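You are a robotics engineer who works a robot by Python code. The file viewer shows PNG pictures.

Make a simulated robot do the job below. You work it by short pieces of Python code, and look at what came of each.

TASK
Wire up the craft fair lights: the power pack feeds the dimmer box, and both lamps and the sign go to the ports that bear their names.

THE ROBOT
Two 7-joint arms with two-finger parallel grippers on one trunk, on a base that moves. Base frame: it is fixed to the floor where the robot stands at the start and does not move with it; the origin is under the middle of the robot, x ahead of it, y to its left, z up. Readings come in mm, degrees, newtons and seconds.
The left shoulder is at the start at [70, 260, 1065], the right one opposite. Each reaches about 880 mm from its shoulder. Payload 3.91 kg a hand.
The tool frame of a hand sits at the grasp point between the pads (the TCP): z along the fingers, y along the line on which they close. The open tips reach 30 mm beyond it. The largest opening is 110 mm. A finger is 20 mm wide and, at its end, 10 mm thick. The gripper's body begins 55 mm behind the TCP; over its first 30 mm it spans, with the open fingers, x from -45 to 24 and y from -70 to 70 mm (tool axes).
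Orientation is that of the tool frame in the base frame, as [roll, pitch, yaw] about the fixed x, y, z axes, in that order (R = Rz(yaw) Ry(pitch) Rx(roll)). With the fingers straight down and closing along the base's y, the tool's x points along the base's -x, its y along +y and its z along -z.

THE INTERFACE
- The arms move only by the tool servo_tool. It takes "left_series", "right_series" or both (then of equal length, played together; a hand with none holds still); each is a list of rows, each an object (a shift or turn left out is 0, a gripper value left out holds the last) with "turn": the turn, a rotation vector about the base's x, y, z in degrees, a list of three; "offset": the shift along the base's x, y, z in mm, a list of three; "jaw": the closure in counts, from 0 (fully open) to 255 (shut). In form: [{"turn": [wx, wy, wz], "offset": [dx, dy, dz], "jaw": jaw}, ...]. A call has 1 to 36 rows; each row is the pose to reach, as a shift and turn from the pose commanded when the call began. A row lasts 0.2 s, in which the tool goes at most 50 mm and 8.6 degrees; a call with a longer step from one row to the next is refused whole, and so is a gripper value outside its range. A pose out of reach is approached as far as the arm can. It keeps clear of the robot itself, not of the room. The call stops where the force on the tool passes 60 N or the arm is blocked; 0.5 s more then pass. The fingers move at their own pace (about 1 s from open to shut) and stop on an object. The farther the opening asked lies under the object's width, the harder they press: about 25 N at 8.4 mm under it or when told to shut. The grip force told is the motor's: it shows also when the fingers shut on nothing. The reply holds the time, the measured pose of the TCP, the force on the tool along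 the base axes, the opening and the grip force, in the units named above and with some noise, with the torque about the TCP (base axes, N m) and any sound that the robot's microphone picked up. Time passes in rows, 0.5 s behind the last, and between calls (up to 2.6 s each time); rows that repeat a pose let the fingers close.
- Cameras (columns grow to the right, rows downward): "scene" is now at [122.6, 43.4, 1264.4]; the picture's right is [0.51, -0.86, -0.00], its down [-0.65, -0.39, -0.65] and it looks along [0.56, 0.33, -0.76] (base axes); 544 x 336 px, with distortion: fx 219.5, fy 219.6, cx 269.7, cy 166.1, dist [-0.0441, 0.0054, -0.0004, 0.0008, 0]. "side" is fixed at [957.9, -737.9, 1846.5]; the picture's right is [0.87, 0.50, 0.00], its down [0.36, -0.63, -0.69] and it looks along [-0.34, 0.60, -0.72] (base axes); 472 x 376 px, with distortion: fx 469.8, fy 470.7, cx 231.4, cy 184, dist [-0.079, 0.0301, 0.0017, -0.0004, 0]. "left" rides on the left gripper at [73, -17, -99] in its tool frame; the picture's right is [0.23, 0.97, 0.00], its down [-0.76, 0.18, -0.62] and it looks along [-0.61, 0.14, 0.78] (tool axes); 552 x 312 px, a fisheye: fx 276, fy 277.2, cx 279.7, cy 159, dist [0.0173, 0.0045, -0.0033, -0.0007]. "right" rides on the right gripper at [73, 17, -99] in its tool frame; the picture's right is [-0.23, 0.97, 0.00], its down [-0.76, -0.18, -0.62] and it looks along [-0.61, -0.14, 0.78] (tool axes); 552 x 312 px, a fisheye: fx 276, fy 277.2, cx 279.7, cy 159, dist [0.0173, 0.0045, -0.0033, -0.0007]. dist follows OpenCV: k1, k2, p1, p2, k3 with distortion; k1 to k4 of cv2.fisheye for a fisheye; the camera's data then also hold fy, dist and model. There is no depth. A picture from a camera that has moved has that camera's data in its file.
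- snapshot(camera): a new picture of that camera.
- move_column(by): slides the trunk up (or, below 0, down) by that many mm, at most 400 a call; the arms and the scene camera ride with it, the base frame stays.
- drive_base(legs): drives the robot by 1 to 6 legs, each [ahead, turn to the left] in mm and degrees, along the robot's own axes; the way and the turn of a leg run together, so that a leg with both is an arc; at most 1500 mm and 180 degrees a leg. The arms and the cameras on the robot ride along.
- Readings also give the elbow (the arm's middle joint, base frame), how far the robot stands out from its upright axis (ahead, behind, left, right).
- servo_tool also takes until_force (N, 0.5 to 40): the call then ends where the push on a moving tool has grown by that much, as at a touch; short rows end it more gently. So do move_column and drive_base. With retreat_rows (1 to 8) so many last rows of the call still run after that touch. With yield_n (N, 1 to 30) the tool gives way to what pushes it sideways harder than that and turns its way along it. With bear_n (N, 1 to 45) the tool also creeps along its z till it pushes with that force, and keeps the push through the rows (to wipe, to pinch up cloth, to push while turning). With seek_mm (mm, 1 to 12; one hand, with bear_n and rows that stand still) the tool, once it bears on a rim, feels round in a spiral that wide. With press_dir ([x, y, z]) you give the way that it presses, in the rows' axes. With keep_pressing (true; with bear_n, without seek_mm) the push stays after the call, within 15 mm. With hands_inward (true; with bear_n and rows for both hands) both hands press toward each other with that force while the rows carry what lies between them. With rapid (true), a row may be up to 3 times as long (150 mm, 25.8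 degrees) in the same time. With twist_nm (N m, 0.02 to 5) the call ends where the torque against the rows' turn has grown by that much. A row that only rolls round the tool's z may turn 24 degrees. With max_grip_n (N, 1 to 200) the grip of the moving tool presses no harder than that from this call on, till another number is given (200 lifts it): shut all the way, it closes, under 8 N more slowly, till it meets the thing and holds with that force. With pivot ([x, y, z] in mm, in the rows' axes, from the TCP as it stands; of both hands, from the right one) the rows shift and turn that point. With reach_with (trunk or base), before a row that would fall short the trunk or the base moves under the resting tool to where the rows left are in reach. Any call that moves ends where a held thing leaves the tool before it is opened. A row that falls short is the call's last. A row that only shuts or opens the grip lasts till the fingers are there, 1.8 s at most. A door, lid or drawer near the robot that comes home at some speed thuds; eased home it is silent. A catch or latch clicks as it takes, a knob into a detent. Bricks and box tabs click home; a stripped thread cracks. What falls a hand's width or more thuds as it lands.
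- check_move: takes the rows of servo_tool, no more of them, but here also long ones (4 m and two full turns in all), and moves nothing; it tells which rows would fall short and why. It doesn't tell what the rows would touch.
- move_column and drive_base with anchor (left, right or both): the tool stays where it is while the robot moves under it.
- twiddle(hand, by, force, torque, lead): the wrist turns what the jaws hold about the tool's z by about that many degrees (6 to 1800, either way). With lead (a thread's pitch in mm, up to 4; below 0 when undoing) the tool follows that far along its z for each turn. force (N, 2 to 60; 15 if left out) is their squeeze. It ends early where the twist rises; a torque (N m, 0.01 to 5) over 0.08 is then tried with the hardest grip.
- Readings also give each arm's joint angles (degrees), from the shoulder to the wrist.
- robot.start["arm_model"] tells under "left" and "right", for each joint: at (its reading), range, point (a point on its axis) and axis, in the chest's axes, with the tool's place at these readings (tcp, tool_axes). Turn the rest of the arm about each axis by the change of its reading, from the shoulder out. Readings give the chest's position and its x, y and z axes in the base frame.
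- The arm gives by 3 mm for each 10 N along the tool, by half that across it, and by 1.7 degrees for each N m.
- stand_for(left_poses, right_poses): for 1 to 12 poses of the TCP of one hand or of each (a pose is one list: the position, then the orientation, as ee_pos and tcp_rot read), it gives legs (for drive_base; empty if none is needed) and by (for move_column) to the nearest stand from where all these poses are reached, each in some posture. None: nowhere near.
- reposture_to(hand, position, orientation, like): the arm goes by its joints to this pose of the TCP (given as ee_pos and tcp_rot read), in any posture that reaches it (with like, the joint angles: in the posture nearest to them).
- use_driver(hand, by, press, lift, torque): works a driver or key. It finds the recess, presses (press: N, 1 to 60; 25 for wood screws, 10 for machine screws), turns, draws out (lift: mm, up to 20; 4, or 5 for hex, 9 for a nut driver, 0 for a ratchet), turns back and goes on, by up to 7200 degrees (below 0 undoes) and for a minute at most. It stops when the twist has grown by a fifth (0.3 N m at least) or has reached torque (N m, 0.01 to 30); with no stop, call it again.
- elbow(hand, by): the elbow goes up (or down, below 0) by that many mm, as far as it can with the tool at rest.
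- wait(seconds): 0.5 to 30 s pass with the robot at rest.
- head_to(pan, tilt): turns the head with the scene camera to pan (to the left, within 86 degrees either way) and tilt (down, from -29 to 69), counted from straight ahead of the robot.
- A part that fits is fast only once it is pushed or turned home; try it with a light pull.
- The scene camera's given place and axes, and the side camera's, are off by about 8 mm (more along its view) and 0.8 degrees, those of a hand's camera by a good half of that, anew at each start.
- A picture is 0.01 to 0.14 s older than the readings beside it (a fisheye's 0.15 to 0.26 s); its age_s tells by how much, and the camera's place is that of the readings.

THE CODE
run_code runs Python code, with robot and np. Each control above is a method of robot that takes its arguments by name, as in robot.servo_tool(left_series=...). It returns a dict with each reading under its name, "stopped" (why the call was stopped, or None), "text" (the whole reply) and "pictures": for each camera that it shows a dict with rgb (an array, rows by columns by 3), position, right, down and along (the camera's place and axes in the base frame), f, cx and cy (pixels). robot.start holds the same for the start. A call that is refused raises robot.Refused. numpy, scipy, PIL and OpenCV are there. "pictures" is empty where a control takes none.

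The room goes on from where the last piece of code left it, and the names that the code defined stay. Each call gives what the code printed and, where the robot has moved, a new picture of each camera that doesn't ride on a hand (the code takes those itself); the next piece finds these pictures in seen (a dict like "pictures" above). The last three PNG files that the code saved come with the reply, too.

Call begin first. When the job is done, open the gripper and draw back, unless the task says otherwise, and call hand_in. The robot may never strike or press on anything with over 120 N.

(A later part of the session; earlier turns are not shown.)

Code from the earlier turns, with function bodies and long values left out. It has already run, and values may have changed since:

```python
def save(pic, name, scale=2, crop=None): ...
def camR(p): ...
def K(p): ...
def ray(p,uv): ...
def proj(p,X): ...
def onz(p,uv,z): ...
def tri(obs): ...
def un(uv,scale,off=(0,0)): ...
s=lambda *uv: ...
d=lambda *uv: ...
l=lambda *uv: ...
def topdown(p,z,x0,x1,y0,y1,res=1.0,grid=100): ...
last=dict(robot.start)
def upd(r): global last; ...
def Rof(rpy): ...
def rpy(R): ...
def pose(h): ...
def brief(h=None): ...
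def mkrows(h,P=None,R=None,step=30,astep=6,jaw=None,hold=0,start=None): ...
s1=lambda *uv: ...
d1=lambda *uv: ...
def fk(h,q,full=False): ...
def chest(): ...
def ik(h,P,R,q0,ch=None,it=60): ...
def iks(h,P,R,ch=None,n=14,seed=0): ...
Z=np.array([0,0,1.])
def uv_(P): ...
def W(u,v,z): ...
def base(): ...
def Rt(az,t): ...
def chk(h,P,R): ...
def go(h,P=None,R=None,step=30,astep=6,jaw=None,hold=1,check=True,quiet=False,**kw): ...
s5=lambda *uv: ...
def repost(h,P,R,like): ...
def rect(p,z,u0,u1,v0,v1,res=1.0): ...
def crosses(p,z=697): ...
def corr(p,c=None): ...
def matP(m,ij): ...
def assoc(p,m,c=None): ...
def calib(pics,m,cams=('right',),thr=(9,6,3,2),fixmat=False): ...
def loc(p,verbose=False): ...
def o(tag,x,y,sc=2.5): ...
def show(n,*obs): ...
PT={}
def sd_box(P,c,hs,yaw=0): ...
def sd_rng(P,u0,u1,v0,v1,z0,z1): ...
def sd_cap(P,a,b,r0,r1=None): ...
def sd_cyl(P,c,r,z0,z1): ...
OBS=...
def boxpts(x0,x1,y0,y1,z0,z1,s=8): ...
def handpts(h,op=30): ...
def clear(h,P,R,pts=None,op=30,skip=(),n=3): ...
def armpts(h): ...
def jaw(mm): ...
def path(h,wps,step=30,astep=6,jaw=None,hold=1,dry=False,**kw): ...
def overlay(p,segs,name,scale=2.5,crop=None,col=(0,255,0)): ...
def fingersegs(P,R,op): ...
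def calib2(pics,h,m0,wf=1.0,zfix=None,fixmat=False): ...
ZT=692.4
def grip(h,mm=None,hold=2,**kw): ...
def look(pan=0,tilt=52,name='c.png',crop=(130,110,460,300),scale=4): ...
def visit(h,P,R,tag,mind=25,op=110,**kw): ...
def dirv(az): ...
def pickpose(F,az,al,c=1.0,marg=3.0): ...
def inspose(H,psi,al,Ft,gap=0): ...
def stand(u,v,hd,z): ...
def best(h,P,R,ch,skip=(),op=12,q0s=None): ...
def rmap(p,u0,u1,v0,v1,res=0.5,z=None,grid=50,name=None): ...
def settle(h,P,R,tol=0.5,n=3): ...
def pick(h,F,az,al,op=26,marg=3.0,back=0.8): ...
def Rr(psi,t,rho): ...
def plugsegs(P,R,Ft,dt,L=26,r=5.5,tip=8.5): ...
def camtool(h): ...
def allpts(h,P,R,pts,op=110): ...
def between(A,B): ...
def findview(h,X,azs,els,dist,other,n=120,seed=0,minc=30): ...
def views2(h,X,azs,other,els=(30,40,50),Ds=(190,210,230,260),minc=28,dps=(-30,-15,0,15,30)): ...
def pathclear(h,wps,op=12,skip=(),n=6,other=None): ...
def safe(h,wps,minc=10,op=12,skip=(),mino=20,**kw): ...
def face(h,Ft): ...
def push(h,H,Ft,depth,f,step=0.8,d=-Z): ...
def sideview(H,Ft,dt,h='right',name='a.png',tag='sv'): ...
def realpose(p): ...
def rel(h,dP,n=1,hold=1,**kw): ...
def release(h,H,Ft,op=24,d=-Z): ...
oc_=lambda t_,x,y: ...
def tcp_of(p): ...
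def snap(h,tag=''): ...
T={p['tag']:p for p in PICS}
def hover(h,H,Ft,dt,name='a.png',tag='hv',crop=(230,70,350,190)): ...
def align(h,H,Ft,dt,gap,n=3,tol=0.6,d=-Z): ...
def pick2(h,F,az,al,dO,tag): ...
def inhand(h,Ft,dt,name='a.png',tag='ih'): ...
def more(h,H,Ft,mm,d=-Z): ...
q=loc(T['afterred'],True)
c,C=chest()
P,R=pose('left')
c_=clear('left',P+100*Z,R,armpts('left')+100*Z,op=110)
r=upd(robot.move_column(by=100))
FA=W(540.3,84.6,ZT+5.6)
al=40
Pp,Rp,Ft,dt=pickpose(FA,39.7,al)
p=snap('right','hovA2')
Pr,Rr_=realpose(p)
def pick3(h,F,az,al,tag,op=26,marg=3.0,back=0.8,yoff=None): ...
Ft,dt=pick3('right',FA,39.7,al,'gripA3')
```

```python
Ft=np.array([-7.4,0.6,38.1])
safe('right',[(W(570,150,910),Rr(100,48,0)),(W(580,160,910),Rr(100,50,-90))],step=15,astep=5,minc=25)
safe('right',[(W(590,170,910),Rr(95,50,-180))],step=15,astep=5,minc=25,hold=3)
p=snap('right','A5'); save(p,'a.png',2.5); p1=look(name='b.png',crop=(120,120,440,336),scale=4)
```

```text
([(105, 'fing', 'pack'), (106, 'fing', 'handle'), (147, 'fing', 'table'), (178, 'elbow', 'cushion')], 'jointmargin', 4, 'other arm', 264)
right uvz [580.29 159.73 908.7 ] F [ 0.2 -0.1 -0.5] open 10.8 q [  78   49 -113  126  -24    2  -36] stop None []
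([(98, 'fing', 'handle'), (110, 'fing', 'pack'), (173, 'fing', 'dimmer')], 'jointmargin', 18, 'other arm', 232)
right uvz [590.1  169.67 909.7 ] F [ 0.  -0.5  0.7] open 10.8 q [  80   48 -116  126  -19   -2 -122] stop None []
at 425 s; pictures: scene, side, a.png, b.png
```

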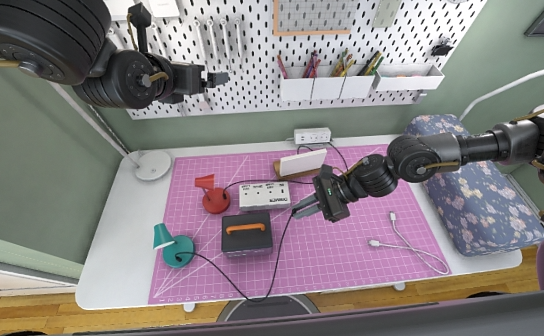

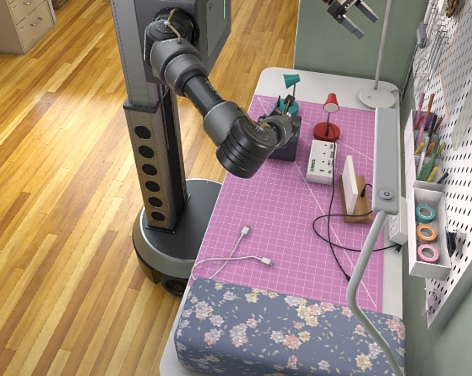

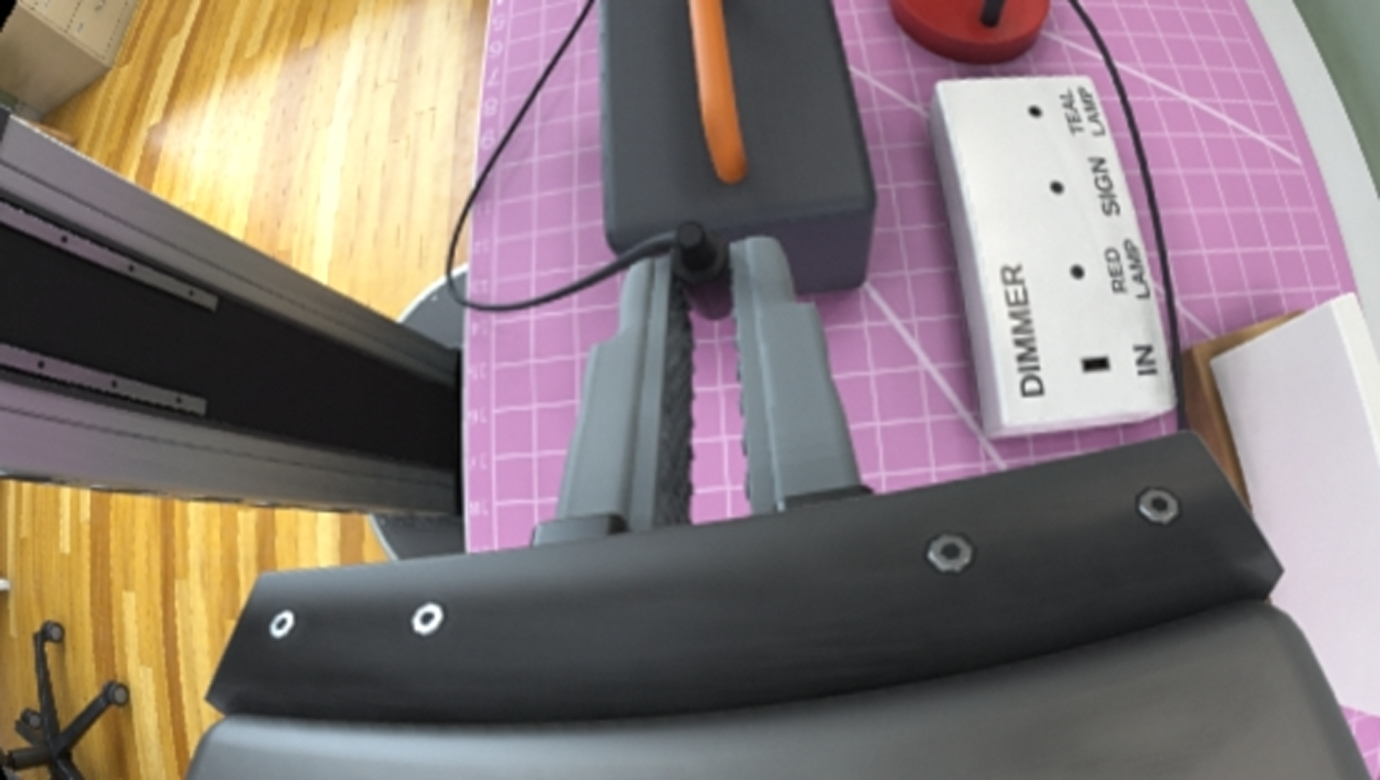

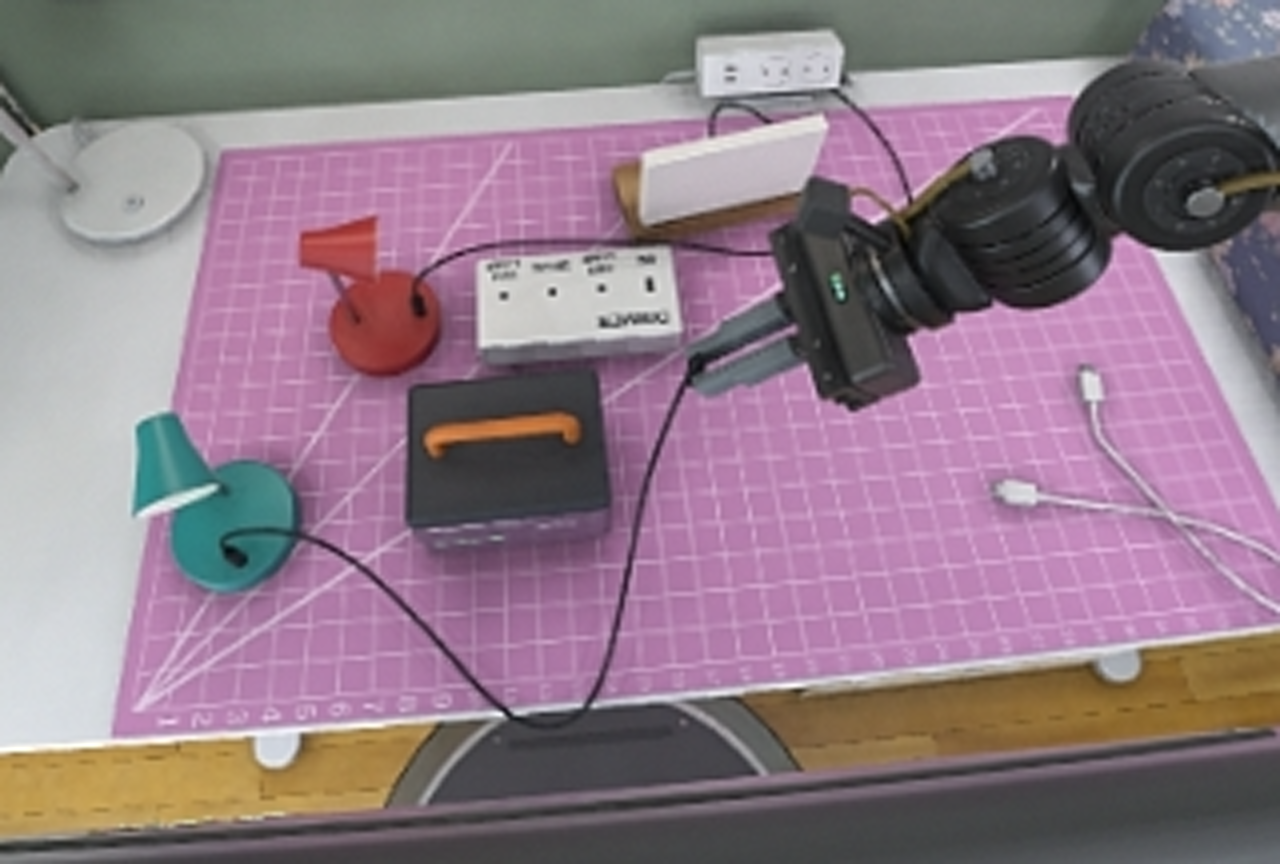

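```python
import inspect
print(pose('right'), uv_(pose('right')[0]))
print(Ft, dt, al)
```

```text
(array([523.3, 321.2, 909.7]), array([[-0.22,  0.94, -0.27],
       [ 0.6 ,  0.35,  0.72],
       [ 0.77, -0.  , -0.64]])) [590.1  169.67 909.7 ]
[-7.4  0.6 38.1] [-0.77  0.    0.64] 40
at 425 s; pictures: none, as the robot has not moved
```

```python
p=snap('scene','s0'); save(p,'a.png',3)
p2=snap('side','sd'); save(p2,'b.png',3)
p3=snap('right','r0'); save(p3,'c.png',2.5)
print(OBS)
```

```text
{'table': <function <lambda>.<locals>.<lambda> at 0x7efd843f6f20>, 'pack': <function <lambda>.<locals>.<lambda> at 0x7efd843f6fc0>, 'handle': <function <lambda>.<locals>.<lambda> at 0x7efd843f7060>, 'dimmer': <function <lambda>.<locals>.<lambda> at 0x7efd843f7100>, 'panel': <function <lambda>.<locals>.<lambda> at 0x7efd843f71a0>, 'signbase': <function <lambda>.<locals>.<lambda> at 0x7efd843f7240>, 'redbase': <function <lambda> at 0x7efd843f6de0>, 'redstem': <function <lambda>.<locals>.<lambda> at 0x7efd843f7380>, 'redshade': <function <lambda>.<locals>.<lambda> at 0x7efd843f7420>, 'tealbase': <function <lambda> at 0x7efd843f72e0>, 'tealstem': <function <lambda>.<locals>.<lambda> at 0x7efd843f7560>, 'tealshade': <function <lambda>.<locals>.<lambda> at 0x7efd843f7600>, 'wall': <function <lambda> at 0x7efd840a0b80>, 'pegboard': <function <lambda> at 0x7efd843f76a0>, 'bins': <function <lambda> at 0x7efd843f7740>, 'strip': <function <lambda>.<locals>.<lambda> at 0x7efd843f7880>, 'cushion': <function <lambda>.<locals>.<lambda> at 0x7efd843f7920>, 'bar': <function <lambda>.<locals>.<lambda> at 0x7efd843f79c0>, 'lwall': <function <lambda>.<locals>.<lambda> at 0x7efd843f7a60>, 'biglamp': <function <lambda> at 0x7efd8407bf60>}
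at 425 s; pictures: a.png, b.png, c.png
```

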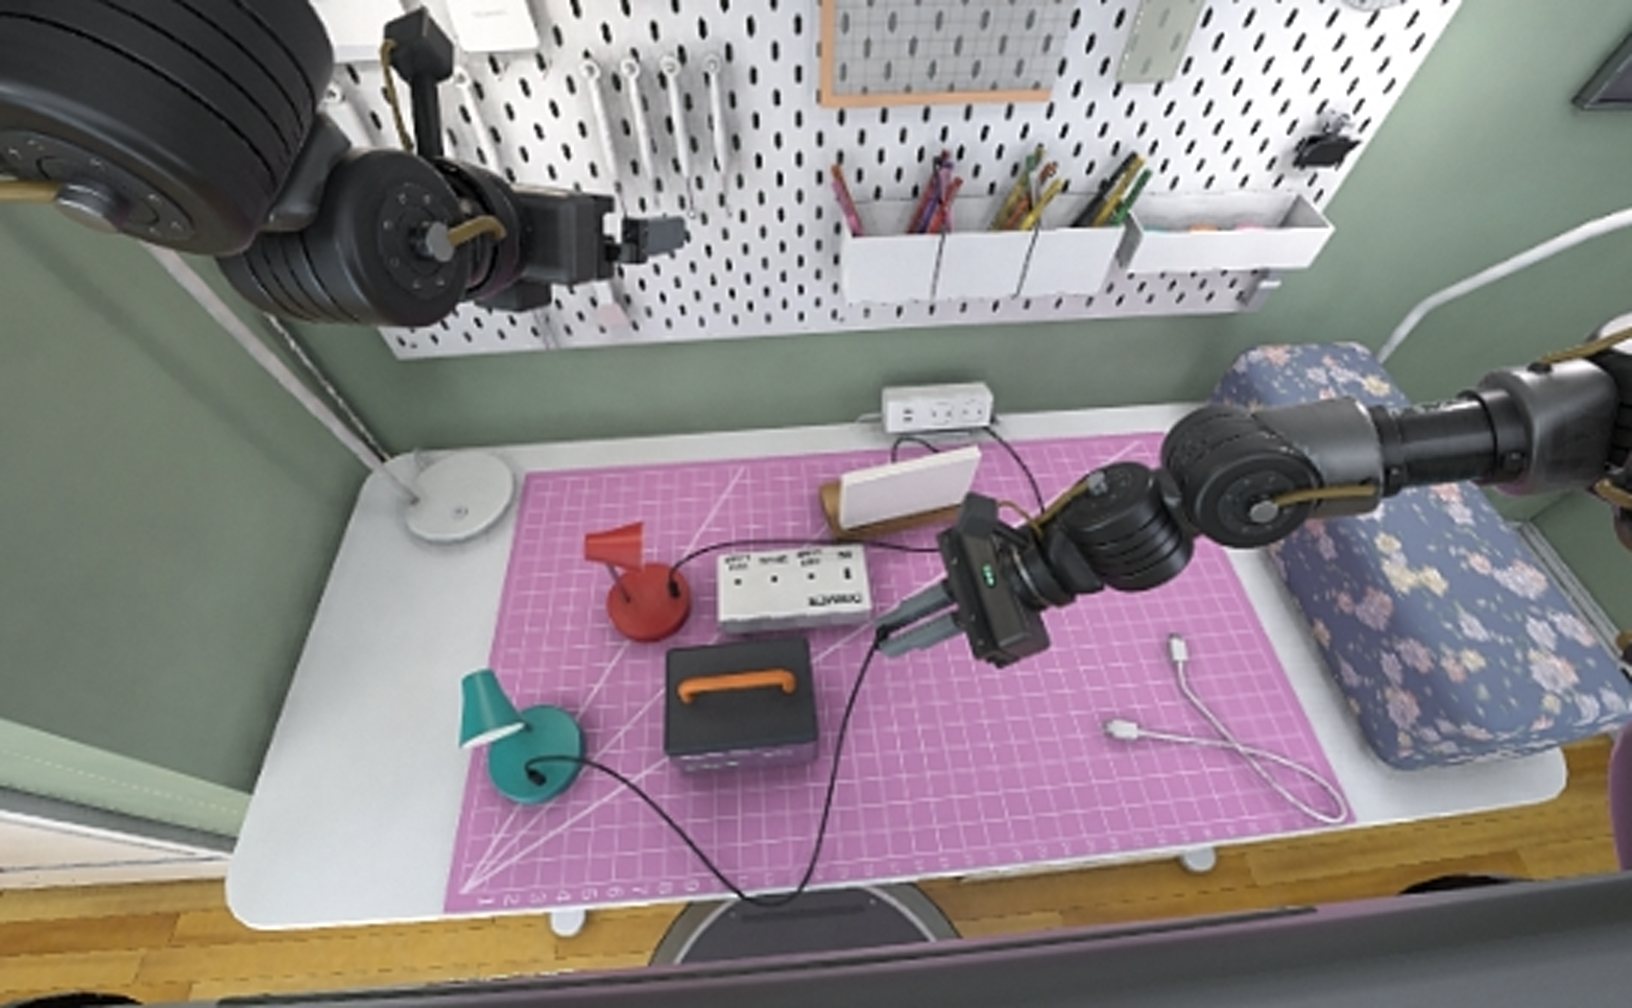

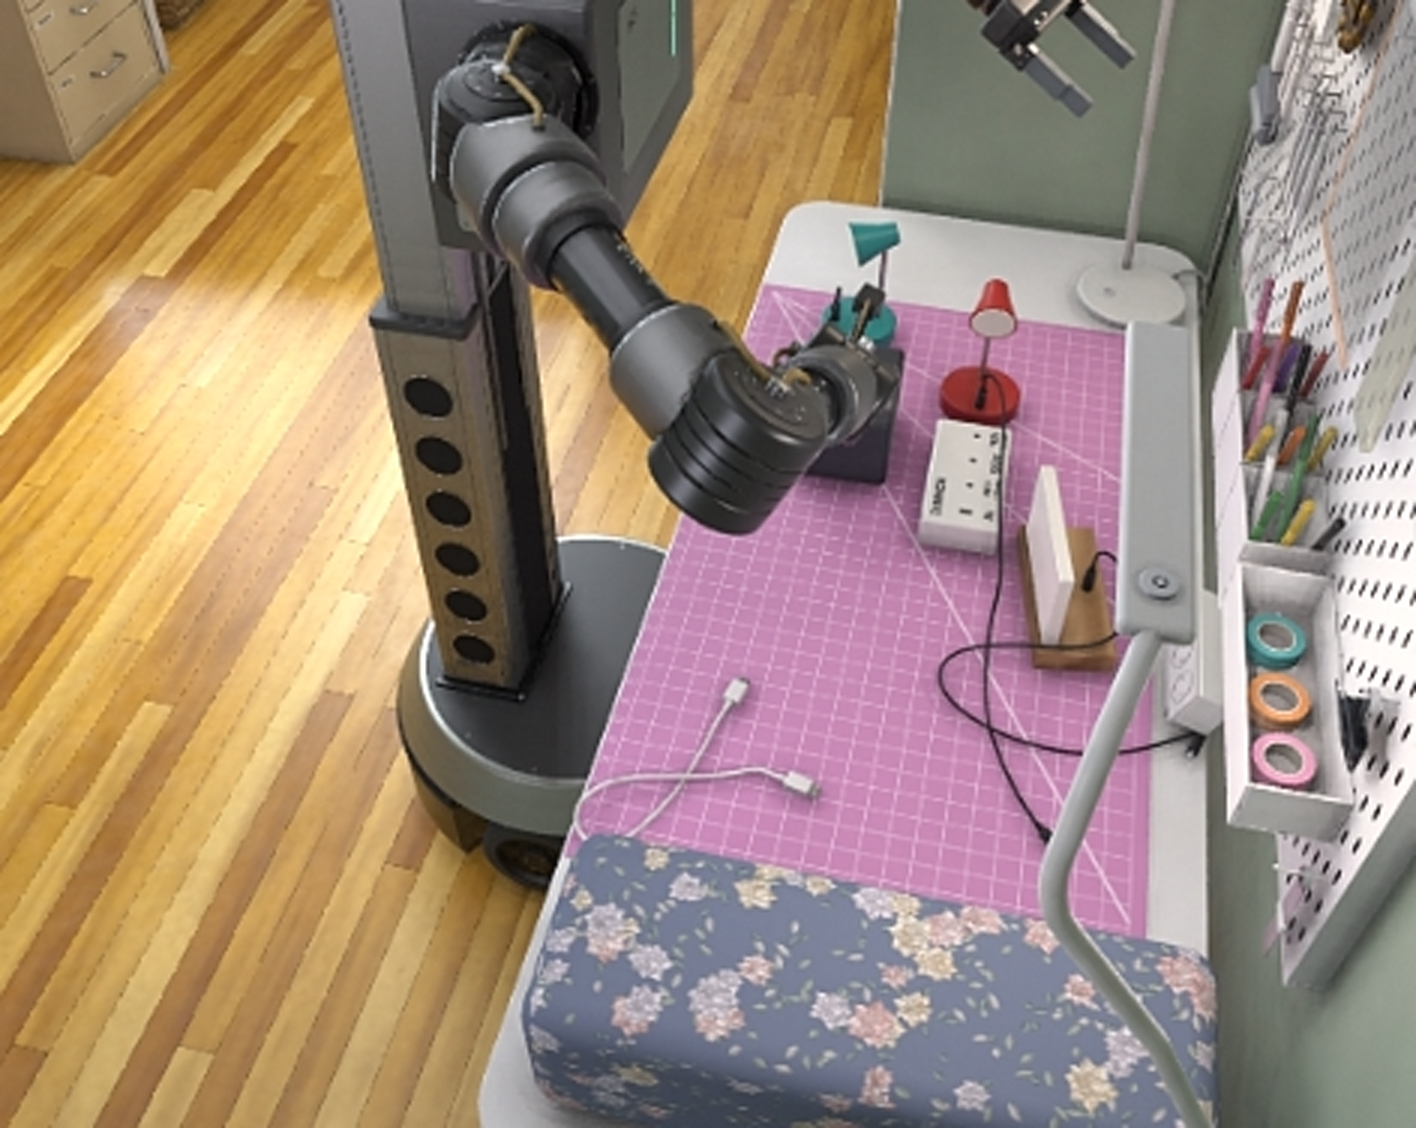

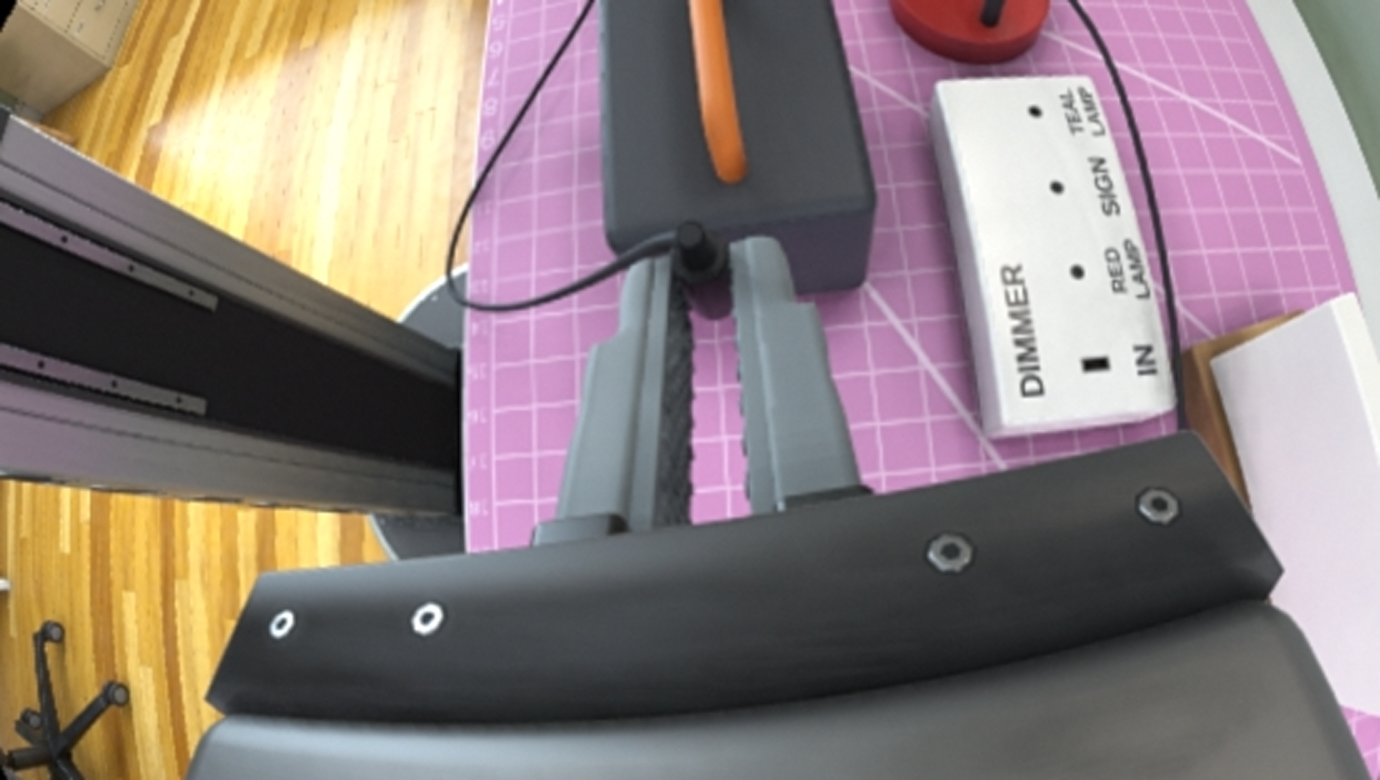

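```python
R=pose('right')[1]
r=safe('right',[(W(570,300,920),R),(W(570,425,910),R)],minc=15,step=20)
p=snap('scene','s0'); save(p,'a.png',4,(130,130,400,320))
p3=snap('right','r0'); save(p3,'c.png',2.5)
```

```text
([(56, 'fing', 'handle'), (80, 'body', 'handle'), (90, 'fing', 'tealshade'), (91, 'fing', 'pack')], 'jointmargin', 17, 'other arm', 126)
right uvz [570.37 425.55 909.2 ] F [ 0.3 -0.3 -0.5] open 10.8 q [  76    7 -109  111  -22  -20 -101] stop None []
at 429 s; pictures: scene, side, a.png, c.png
```

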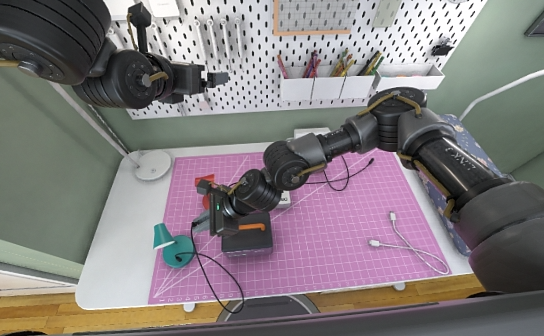

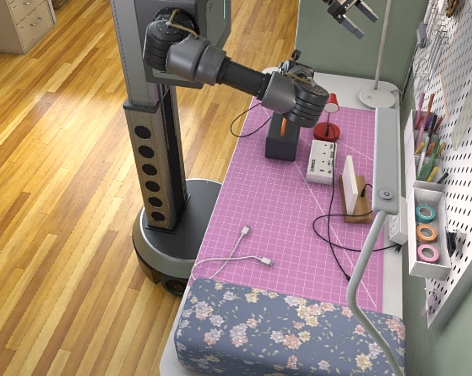

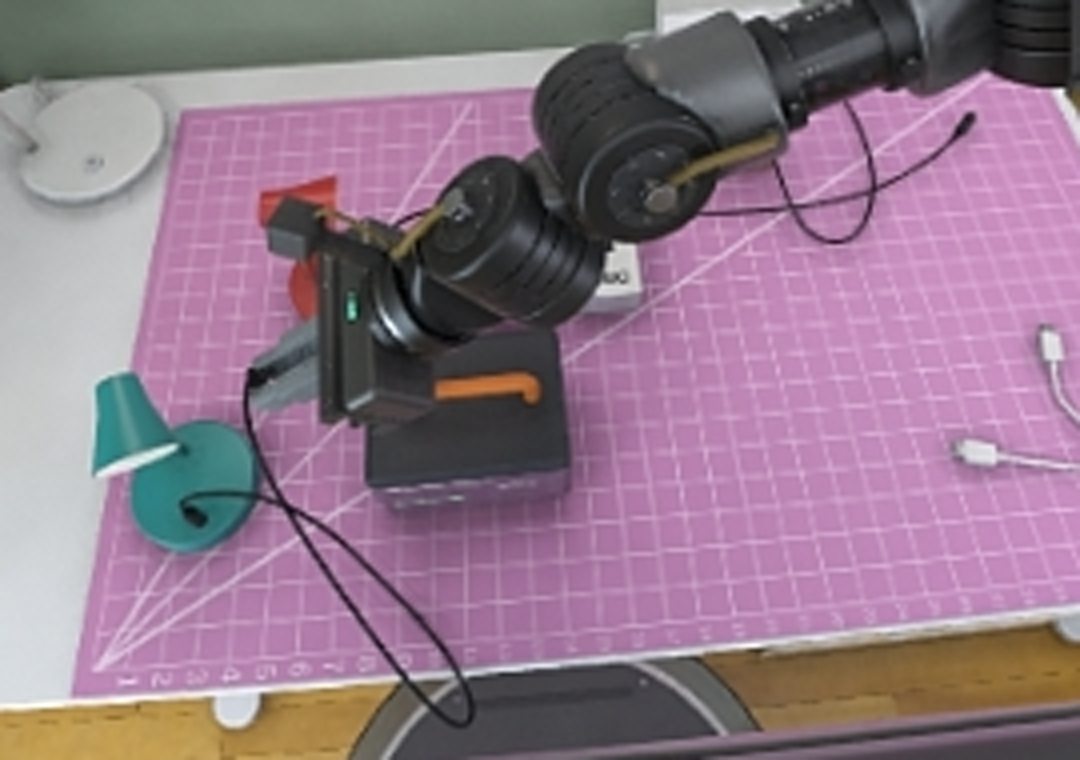

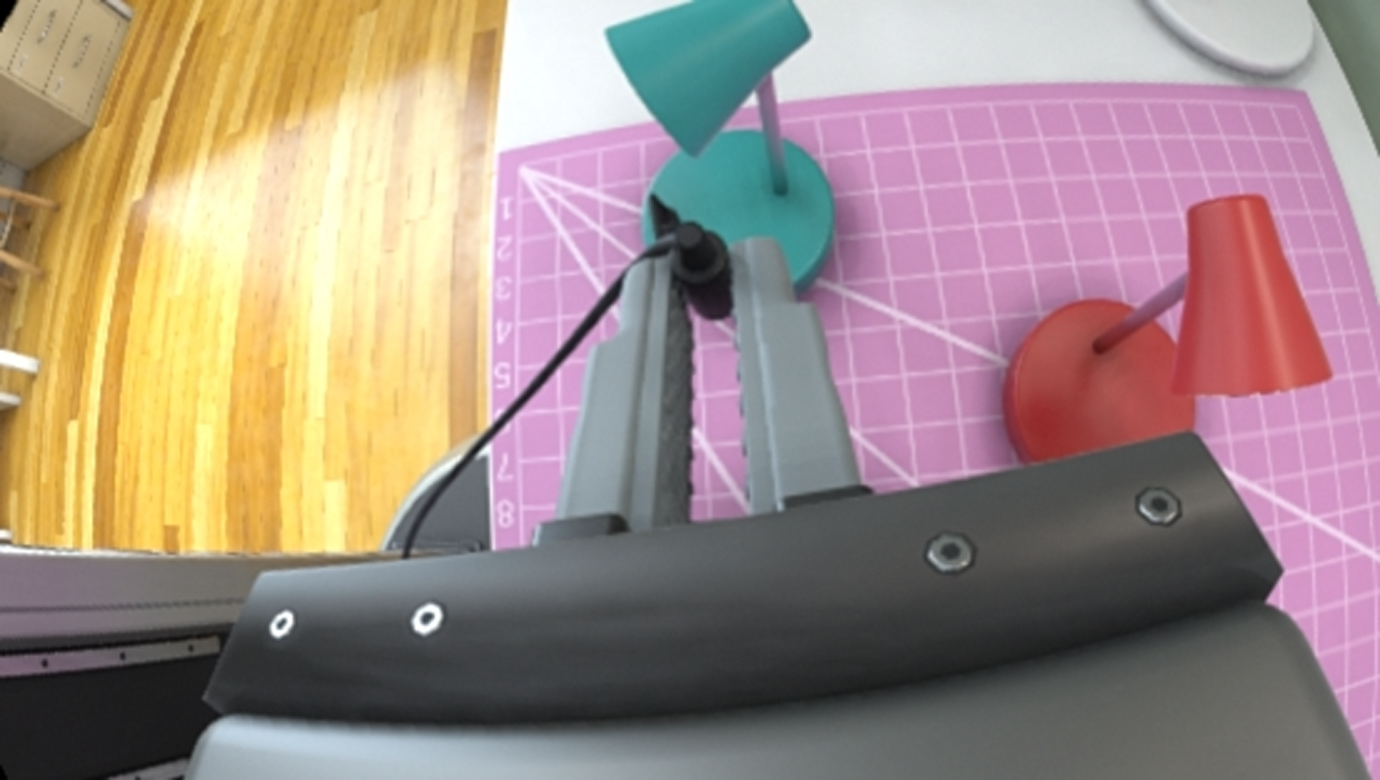

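```python
R=pose('right')[1]
for wp in [W(680,420,900),W(680,410,880),W(690,390,870),W(690,350,850)]:
    print(uv_(wp),pathclear('right',[(wp,R)]))
r=safe('right',[(W(680,420,905),R)],minc=15,step=15)
p=snap('scene','s0'); save(p,'a.png',4,(130,130,400,320))
p3=snap('right','r0'); save(p3,'c.png',2.5)
```

```text
[680. 420. 900.] ([(32, 'fing', 'redshade'), (50, 'fing', 'redstem'), (68, 'fing', 'handle'), (72, 'body', 'handle')], 'jointmargin', 32, 'other arm', 107)
[680. 410. 880.] ([(20, 'fing', 'redshade'), (46, 'fing', 'redstem'), (54, 'body', 'handle'), (57, 'fing', 'handle')], 'jointmargin', 32, 'other arm', 122)
[690. 390. 870.] ([(15, 'fing', 'redshade'), (48, 'body', 'handle'), (49, 'fing', 'handle'), (50, 'fing', 'redstem')], 'jointmargin', 33, 'other arm', 126)
[690. 350. 850.] ([(30, 'fing', 'handle'), (32, 'body', 'handle'), (38, 'fing', 'redshade'), (39, 'fing', 'pack')], 'jointmargin', 34, 'other arm', 132)
([(35, 'fing', 'redshade'), (52, 'fing', 'redstem'), (70, 'fing', 'handle'), (76, 'body', 'handle')], 'jointmargin', 32, 'other arm', 103)
right uvz [679.45 420.   906.4 ] F [0.4 0.5 0.1] open 10.8 q [  79    8 -108   94  -22    0 -105] stop None []
at 431 s; pictures: scene, side, a.png, c.png
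```

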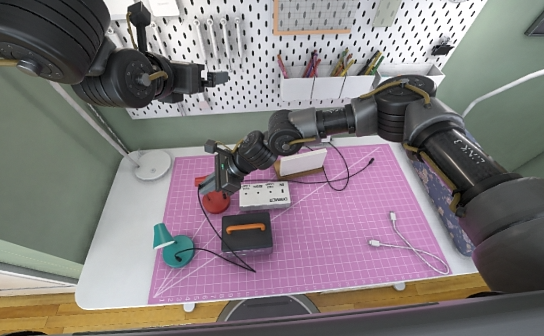

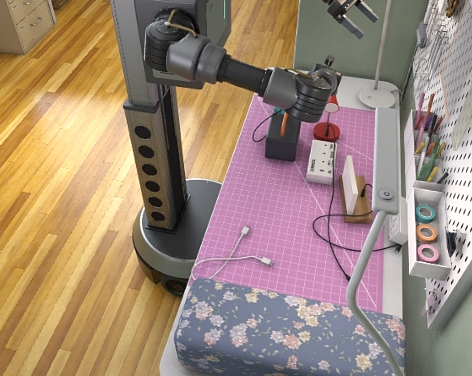

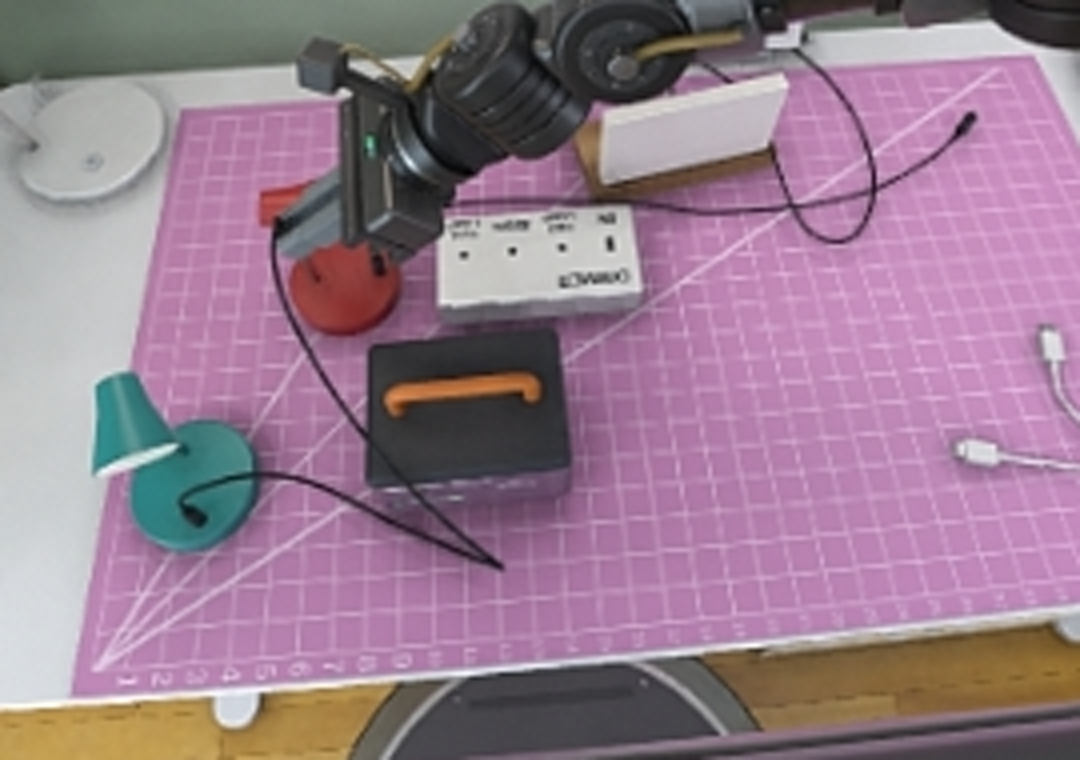

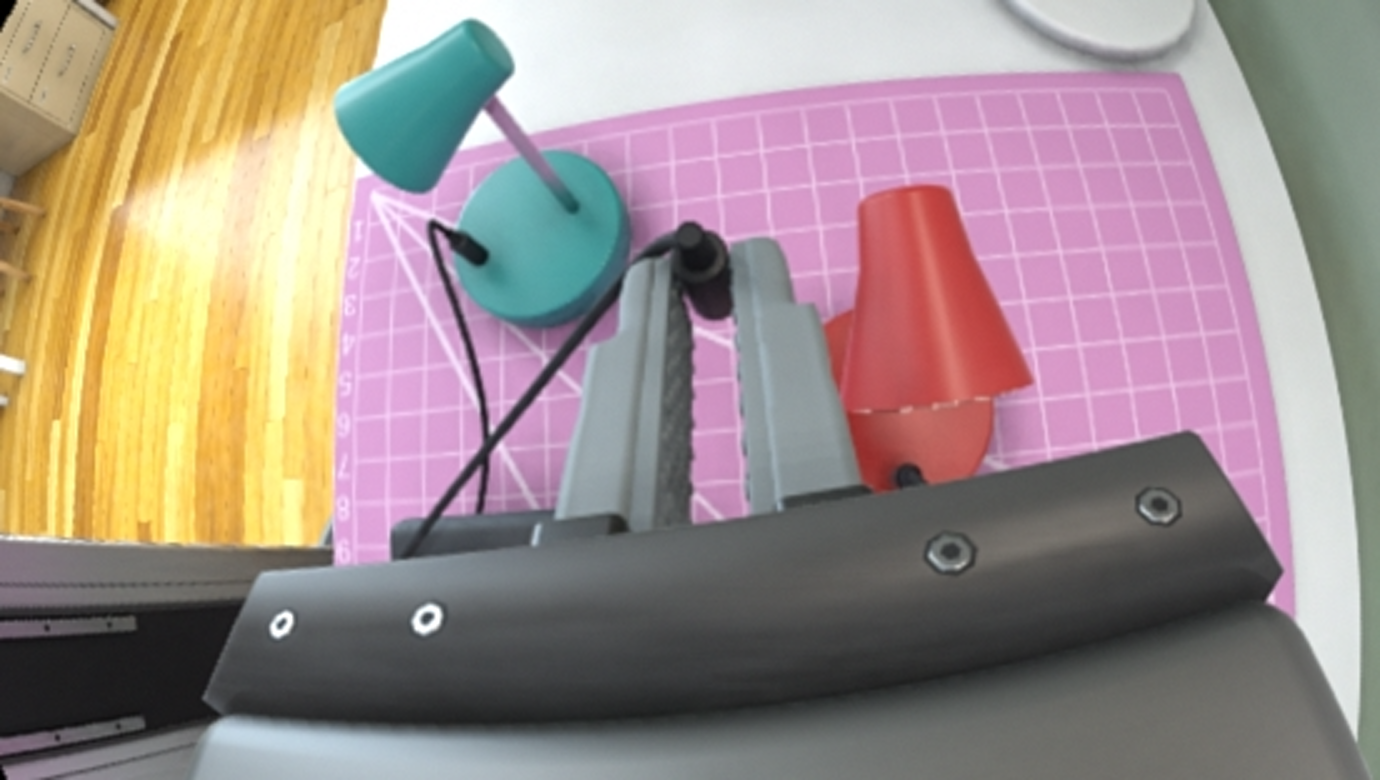

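```python
R=pose('right')[1]
for wps in [[(W(668,420,900),R),(W(668,420,830),R)],[(W(668,420,900),R),(W(668,420,815),R)],[(W(668,430,900),R),(W(668,430,830),R)]]:
    print(uv_(wps[-1][0]),pathclear('right',wps))
```

```text
[668. 420. 830.] ([(9, 'body', 'handle'), (20, 'fing', 'redshade'), (27, 'fing', 'pack'), (48, 'fing', 'redstem')], 'jointmargin', 31, 'other arm', 103)
[668. 420. 815.] ([(8, 'body', 'handle'), (15, 'fing', 'pack'), (20, 'fing', 'redshade'), (21, 'body', 'pack')], 'jointmargin', 31, 'other arm', 103)
[668. 430. 830.] ([(9, 'body', 'handle'), (19, 'fing', 'redshade'), (27, 'body', 'redshade'), (46, 'fing', 'redstem')], 'jointmargin', 30, 'other arm', 102)
at 431 s; pictures: none, as the robot has not moved
```

```python
q=np.array(last['right_joint angles'])
for psi in [100,110,120,130]:
  for (u,v,z) in [(680,450,800),(670,450,800),(660,450,790),(665,440,790),(680,400,790)]:
    P,R_=inspose(W(u,v,z),psi,al,Ft,0)
    q_,e,m,pts=ik('right',P,R_,q,it=40)
    print(psi,(u,v,z),uv_(P).round(),round(e),round(m),clear('right',P,R_,pts,op=12))
```

```text
100 (680, 450, 800) [684. 426. 830.] 0 28 [(4, 'fing', 'redshade'), (28, 'body', 'redshade'), (31, 'body', 'handle')]
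100 (670, 450, 800) [674. 426. 830.] 0 29 [(14, 'fing', 'redshade'), (21, 'body', 'handle'), (27, 'body', 'redshade')]
100 (660, 450, 790) [664. 426. 820.] 0 29 [(9, 'body', 'handle'), (19, 'body', 'redshade'), (21, 'fing', 'pack')]
100 (665, 440, 790) [669. 416. 820.] 0 30 [(14, 'body', 'handle'), (16, 'fing', 'pack'), (21, 'fing', 'redshade')]
100 (680, 400, 790) [684. 376. 820.] 0 35 [(22, 'fing', 'pack'), (26, 'body', 'pack'), (29, 'body', 'handle')]
110 (680, 450, 800) [688. 427. 830.] 0 24 [(0, 'fing', 'redshade'), (22, 'body', 'redshade'), (29, 'fing', 'redstem')]
110 (670, 450, 800) [678. 427. 830.] 0 25 [(9, 'fing', 'redshade'), (19, 'body', 'redshade'), (31, 'fing', 'pack')]
110 (660, 450, 790) [668. 427. 820.] 0 25 [(10, 'body', 'redshade'), (18, 'fing', 'redshade'), (20, 'fing', 'pack')]
110 (665, 440, 790) [673. 417. 820.] 0 26 [(17, 'fing', 'redshade'), (18, 'body', 'redshade'), (18, 'fing', 'pack')]
110 (680, 400, 790) [688. 377. 820.] 0 31 [(23, 'fing', 'pack'), (26, 'body', 'pack'), (26, 'fing', 'redshade')]
120 (680, 450, 800) [692. 429. 830.] 0 19 [(-7, 'fing', 'redshade'), (16, 'body', 'redshade'), (26, 'fing', 'redstem')]
120 (670, 450, 800) [682. 429. 830.] 0 20 [(2, 'fing', 'redshade'), (12, 'body', 'redshade'), (34, 'fing', 'pack')]
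120 (660, 450, 790) [672. 429. 820.] 0 20 [(2, 'body', 'redshade'), (11, 'fing', 'redshade'), (22, 'fing', 'pack')]
120 (665, 440, 790) [677. 419. 820.] 0 21 [(11, 'body', 'redshade'), (11, 'fing', 'redshade'), (22, 'fing', 'pack')]
120 (680, 400, 790) [692. 379. 820.] 0 26 [(23, 'fing', 'redshade'), (24, 'fing', 'pack'), (36, 'body', 'pack')]
130 (680, 450, 800) [695. 431. 830.] 0 12 [(-14, 'fing', 'redshade'), (11, 'body', 'redshade'), (23, 'fing', 'redstem')]
130 (670, 450, 800) [685. 431. 830.] 0 13 [(-6, 'fing', 'redshade'), (6, 'body', 'redshade'), (31, 'fing', 'redstem')]
130 (660, 450, 790) [675. 431. 820.] 0 14 [(-5, 'body', 'redshade'), (1, 'fing', 'redshade'), (25, 'fing', 'pack')]
130 (665, 440, 790) [680. 421. 820.] 0 15 [(3, 'body', 'redshade'), (4, 'fing', 'redshade'), (25, 'fing', 'pack')]
130 (680, 400, 790) [695. 381. 820.] 0 19 [(19, 'fing', 'redshade'), (26, 'fing', 'pack'), (34, 'body', 'redshade')]
at 431 s; pictures: none, as the robot has not moved
```

```python
P1,R1=inspose(W(667,440,870),102,al,Ft,0); P2,_=inspose(W(667,438,800),102,al,Ft,0)
r=safe('right',[(P1,R1),(P2,R1)],minc=14,step=10,until_force=4)
p=snap('scene','s0'); save(p,'a.png',4,(130,130,400,320))
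p3=snap('right','r0'); save(p3,'c.png',2.5)
```

```text
([(19, 'fing', 'redshade'), (21, 'body', 'handle'), (25, 'fing', 'pack'), (49, 'fing', 'redstem')], 'jointmargin', 30, 'other arm', 102)
right uvz [671.43 412.78 830.4 ] F [-0.1  0.7  0.3] open 10.8 q [  72    5 -113   83  -18    8 -116] stop None []
at 435 s; pictures: scene, side, a.png, c.png
```

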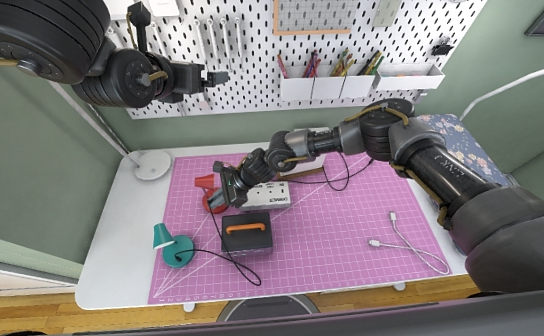

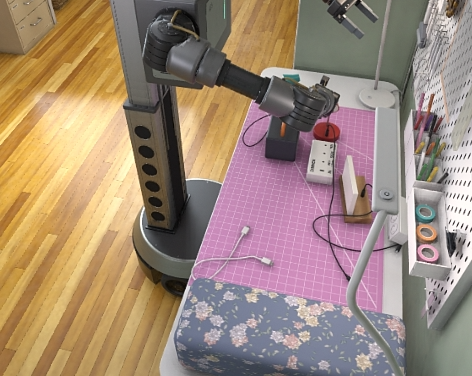

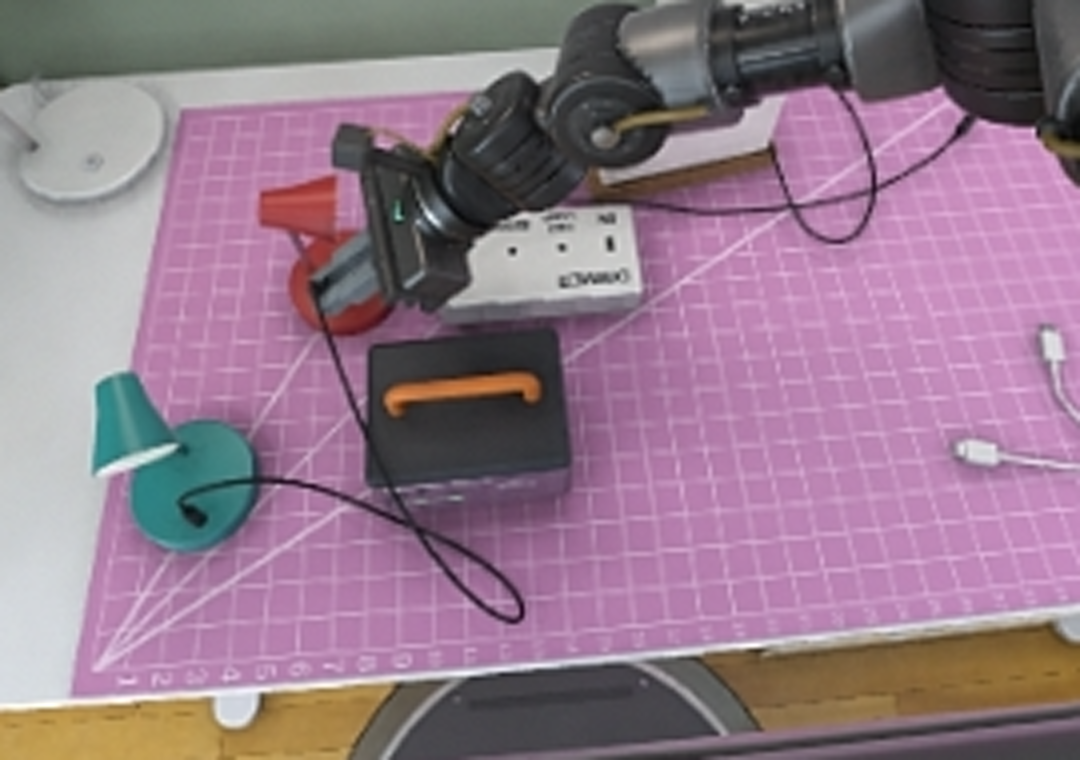

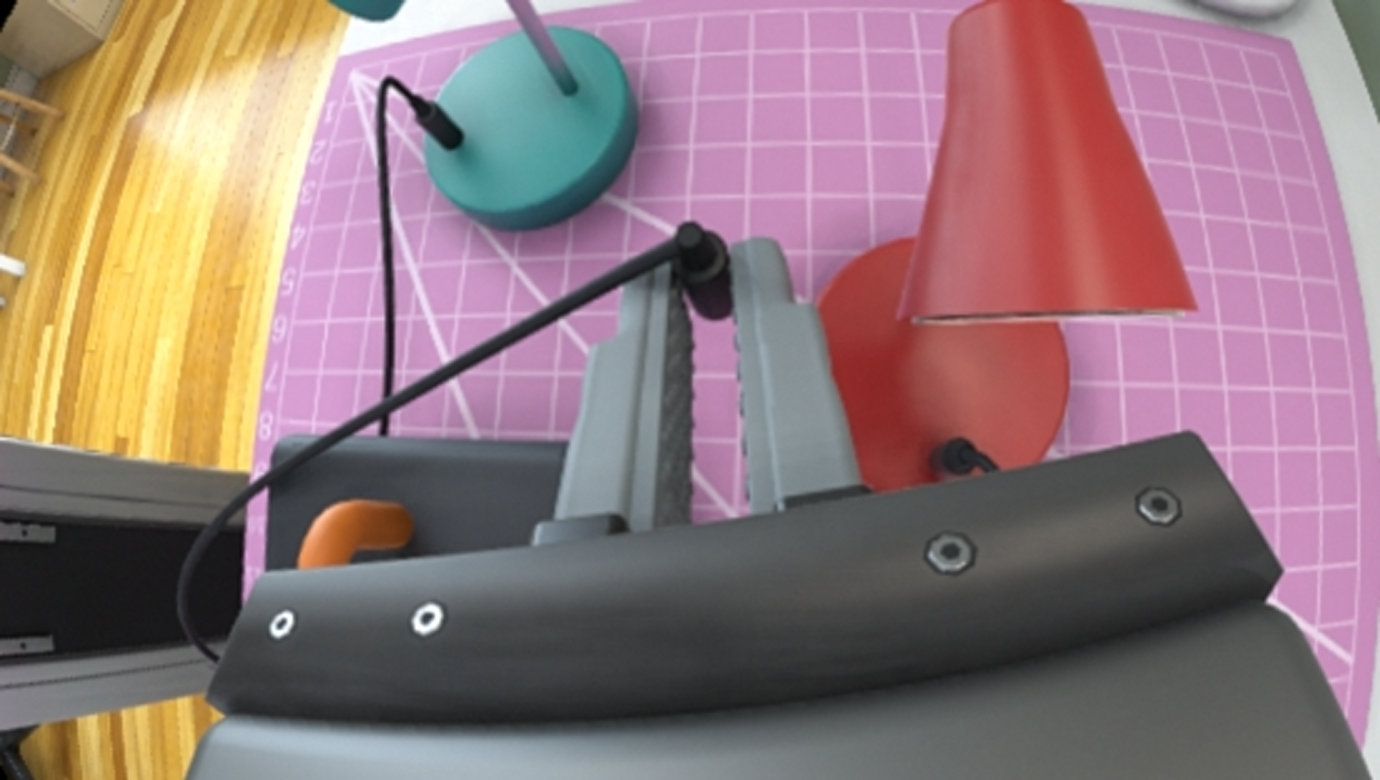

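```python
H=PT['TEAL']
P1,R1=inspose(W(683,390,792),100,al,Ft,0); P2,R2=inspose(W(715,345,780),92,al,Ft,0); P3,R3=inspose(H,88,al,Ft,30)
print(pathclear('right',[(P1,R1),(P2,R2),(P3,R3),inspose(H,88,al,Ft,0)],skip=[('fing','dimmer')]))
r=safe('right',[(P1,R1),(P2,R2),(P3,R3)],minc=12,step=10,skip=[('fing','dimmer')],until_force=4)
p=snap('scene','s0'); save(p,'b.png',4,(130,130,400,320))
e,p3=hover('right',H,Ft,dt,'a.png'); save(p3,'c.png',2.5)
```

```text
([(13, 'body', 'panel'), (17, 'body', 'pack'), (18, 'fing', 'pack'), (19, 'fing', 'redshade')], 'jointmargin', 31, 'other arm', 154)
([(13, 'body', 'panel'), (17, 'body', 'pack'), (18, 'fing', 'pack'), (19, 'fing', 'redshade')], 'jointmargin', 31, 'other arm', 154)
right uvz [736.65 309.29 793.5 ] F [ 1.3  0.5 -0.3] open 10.8 q [  69   18 -113   82  -13    8 -118] stop None []
n 68 face-hole real [ 1.08  0.89 31.82] cam [ 0.97  0.4  31.73] read [ 0.11  1.94 30.98] axis [ -0.09   0.01 -57.3 ]
at 441 s; pictures: scene, side, b.png, a.png, c.png
```

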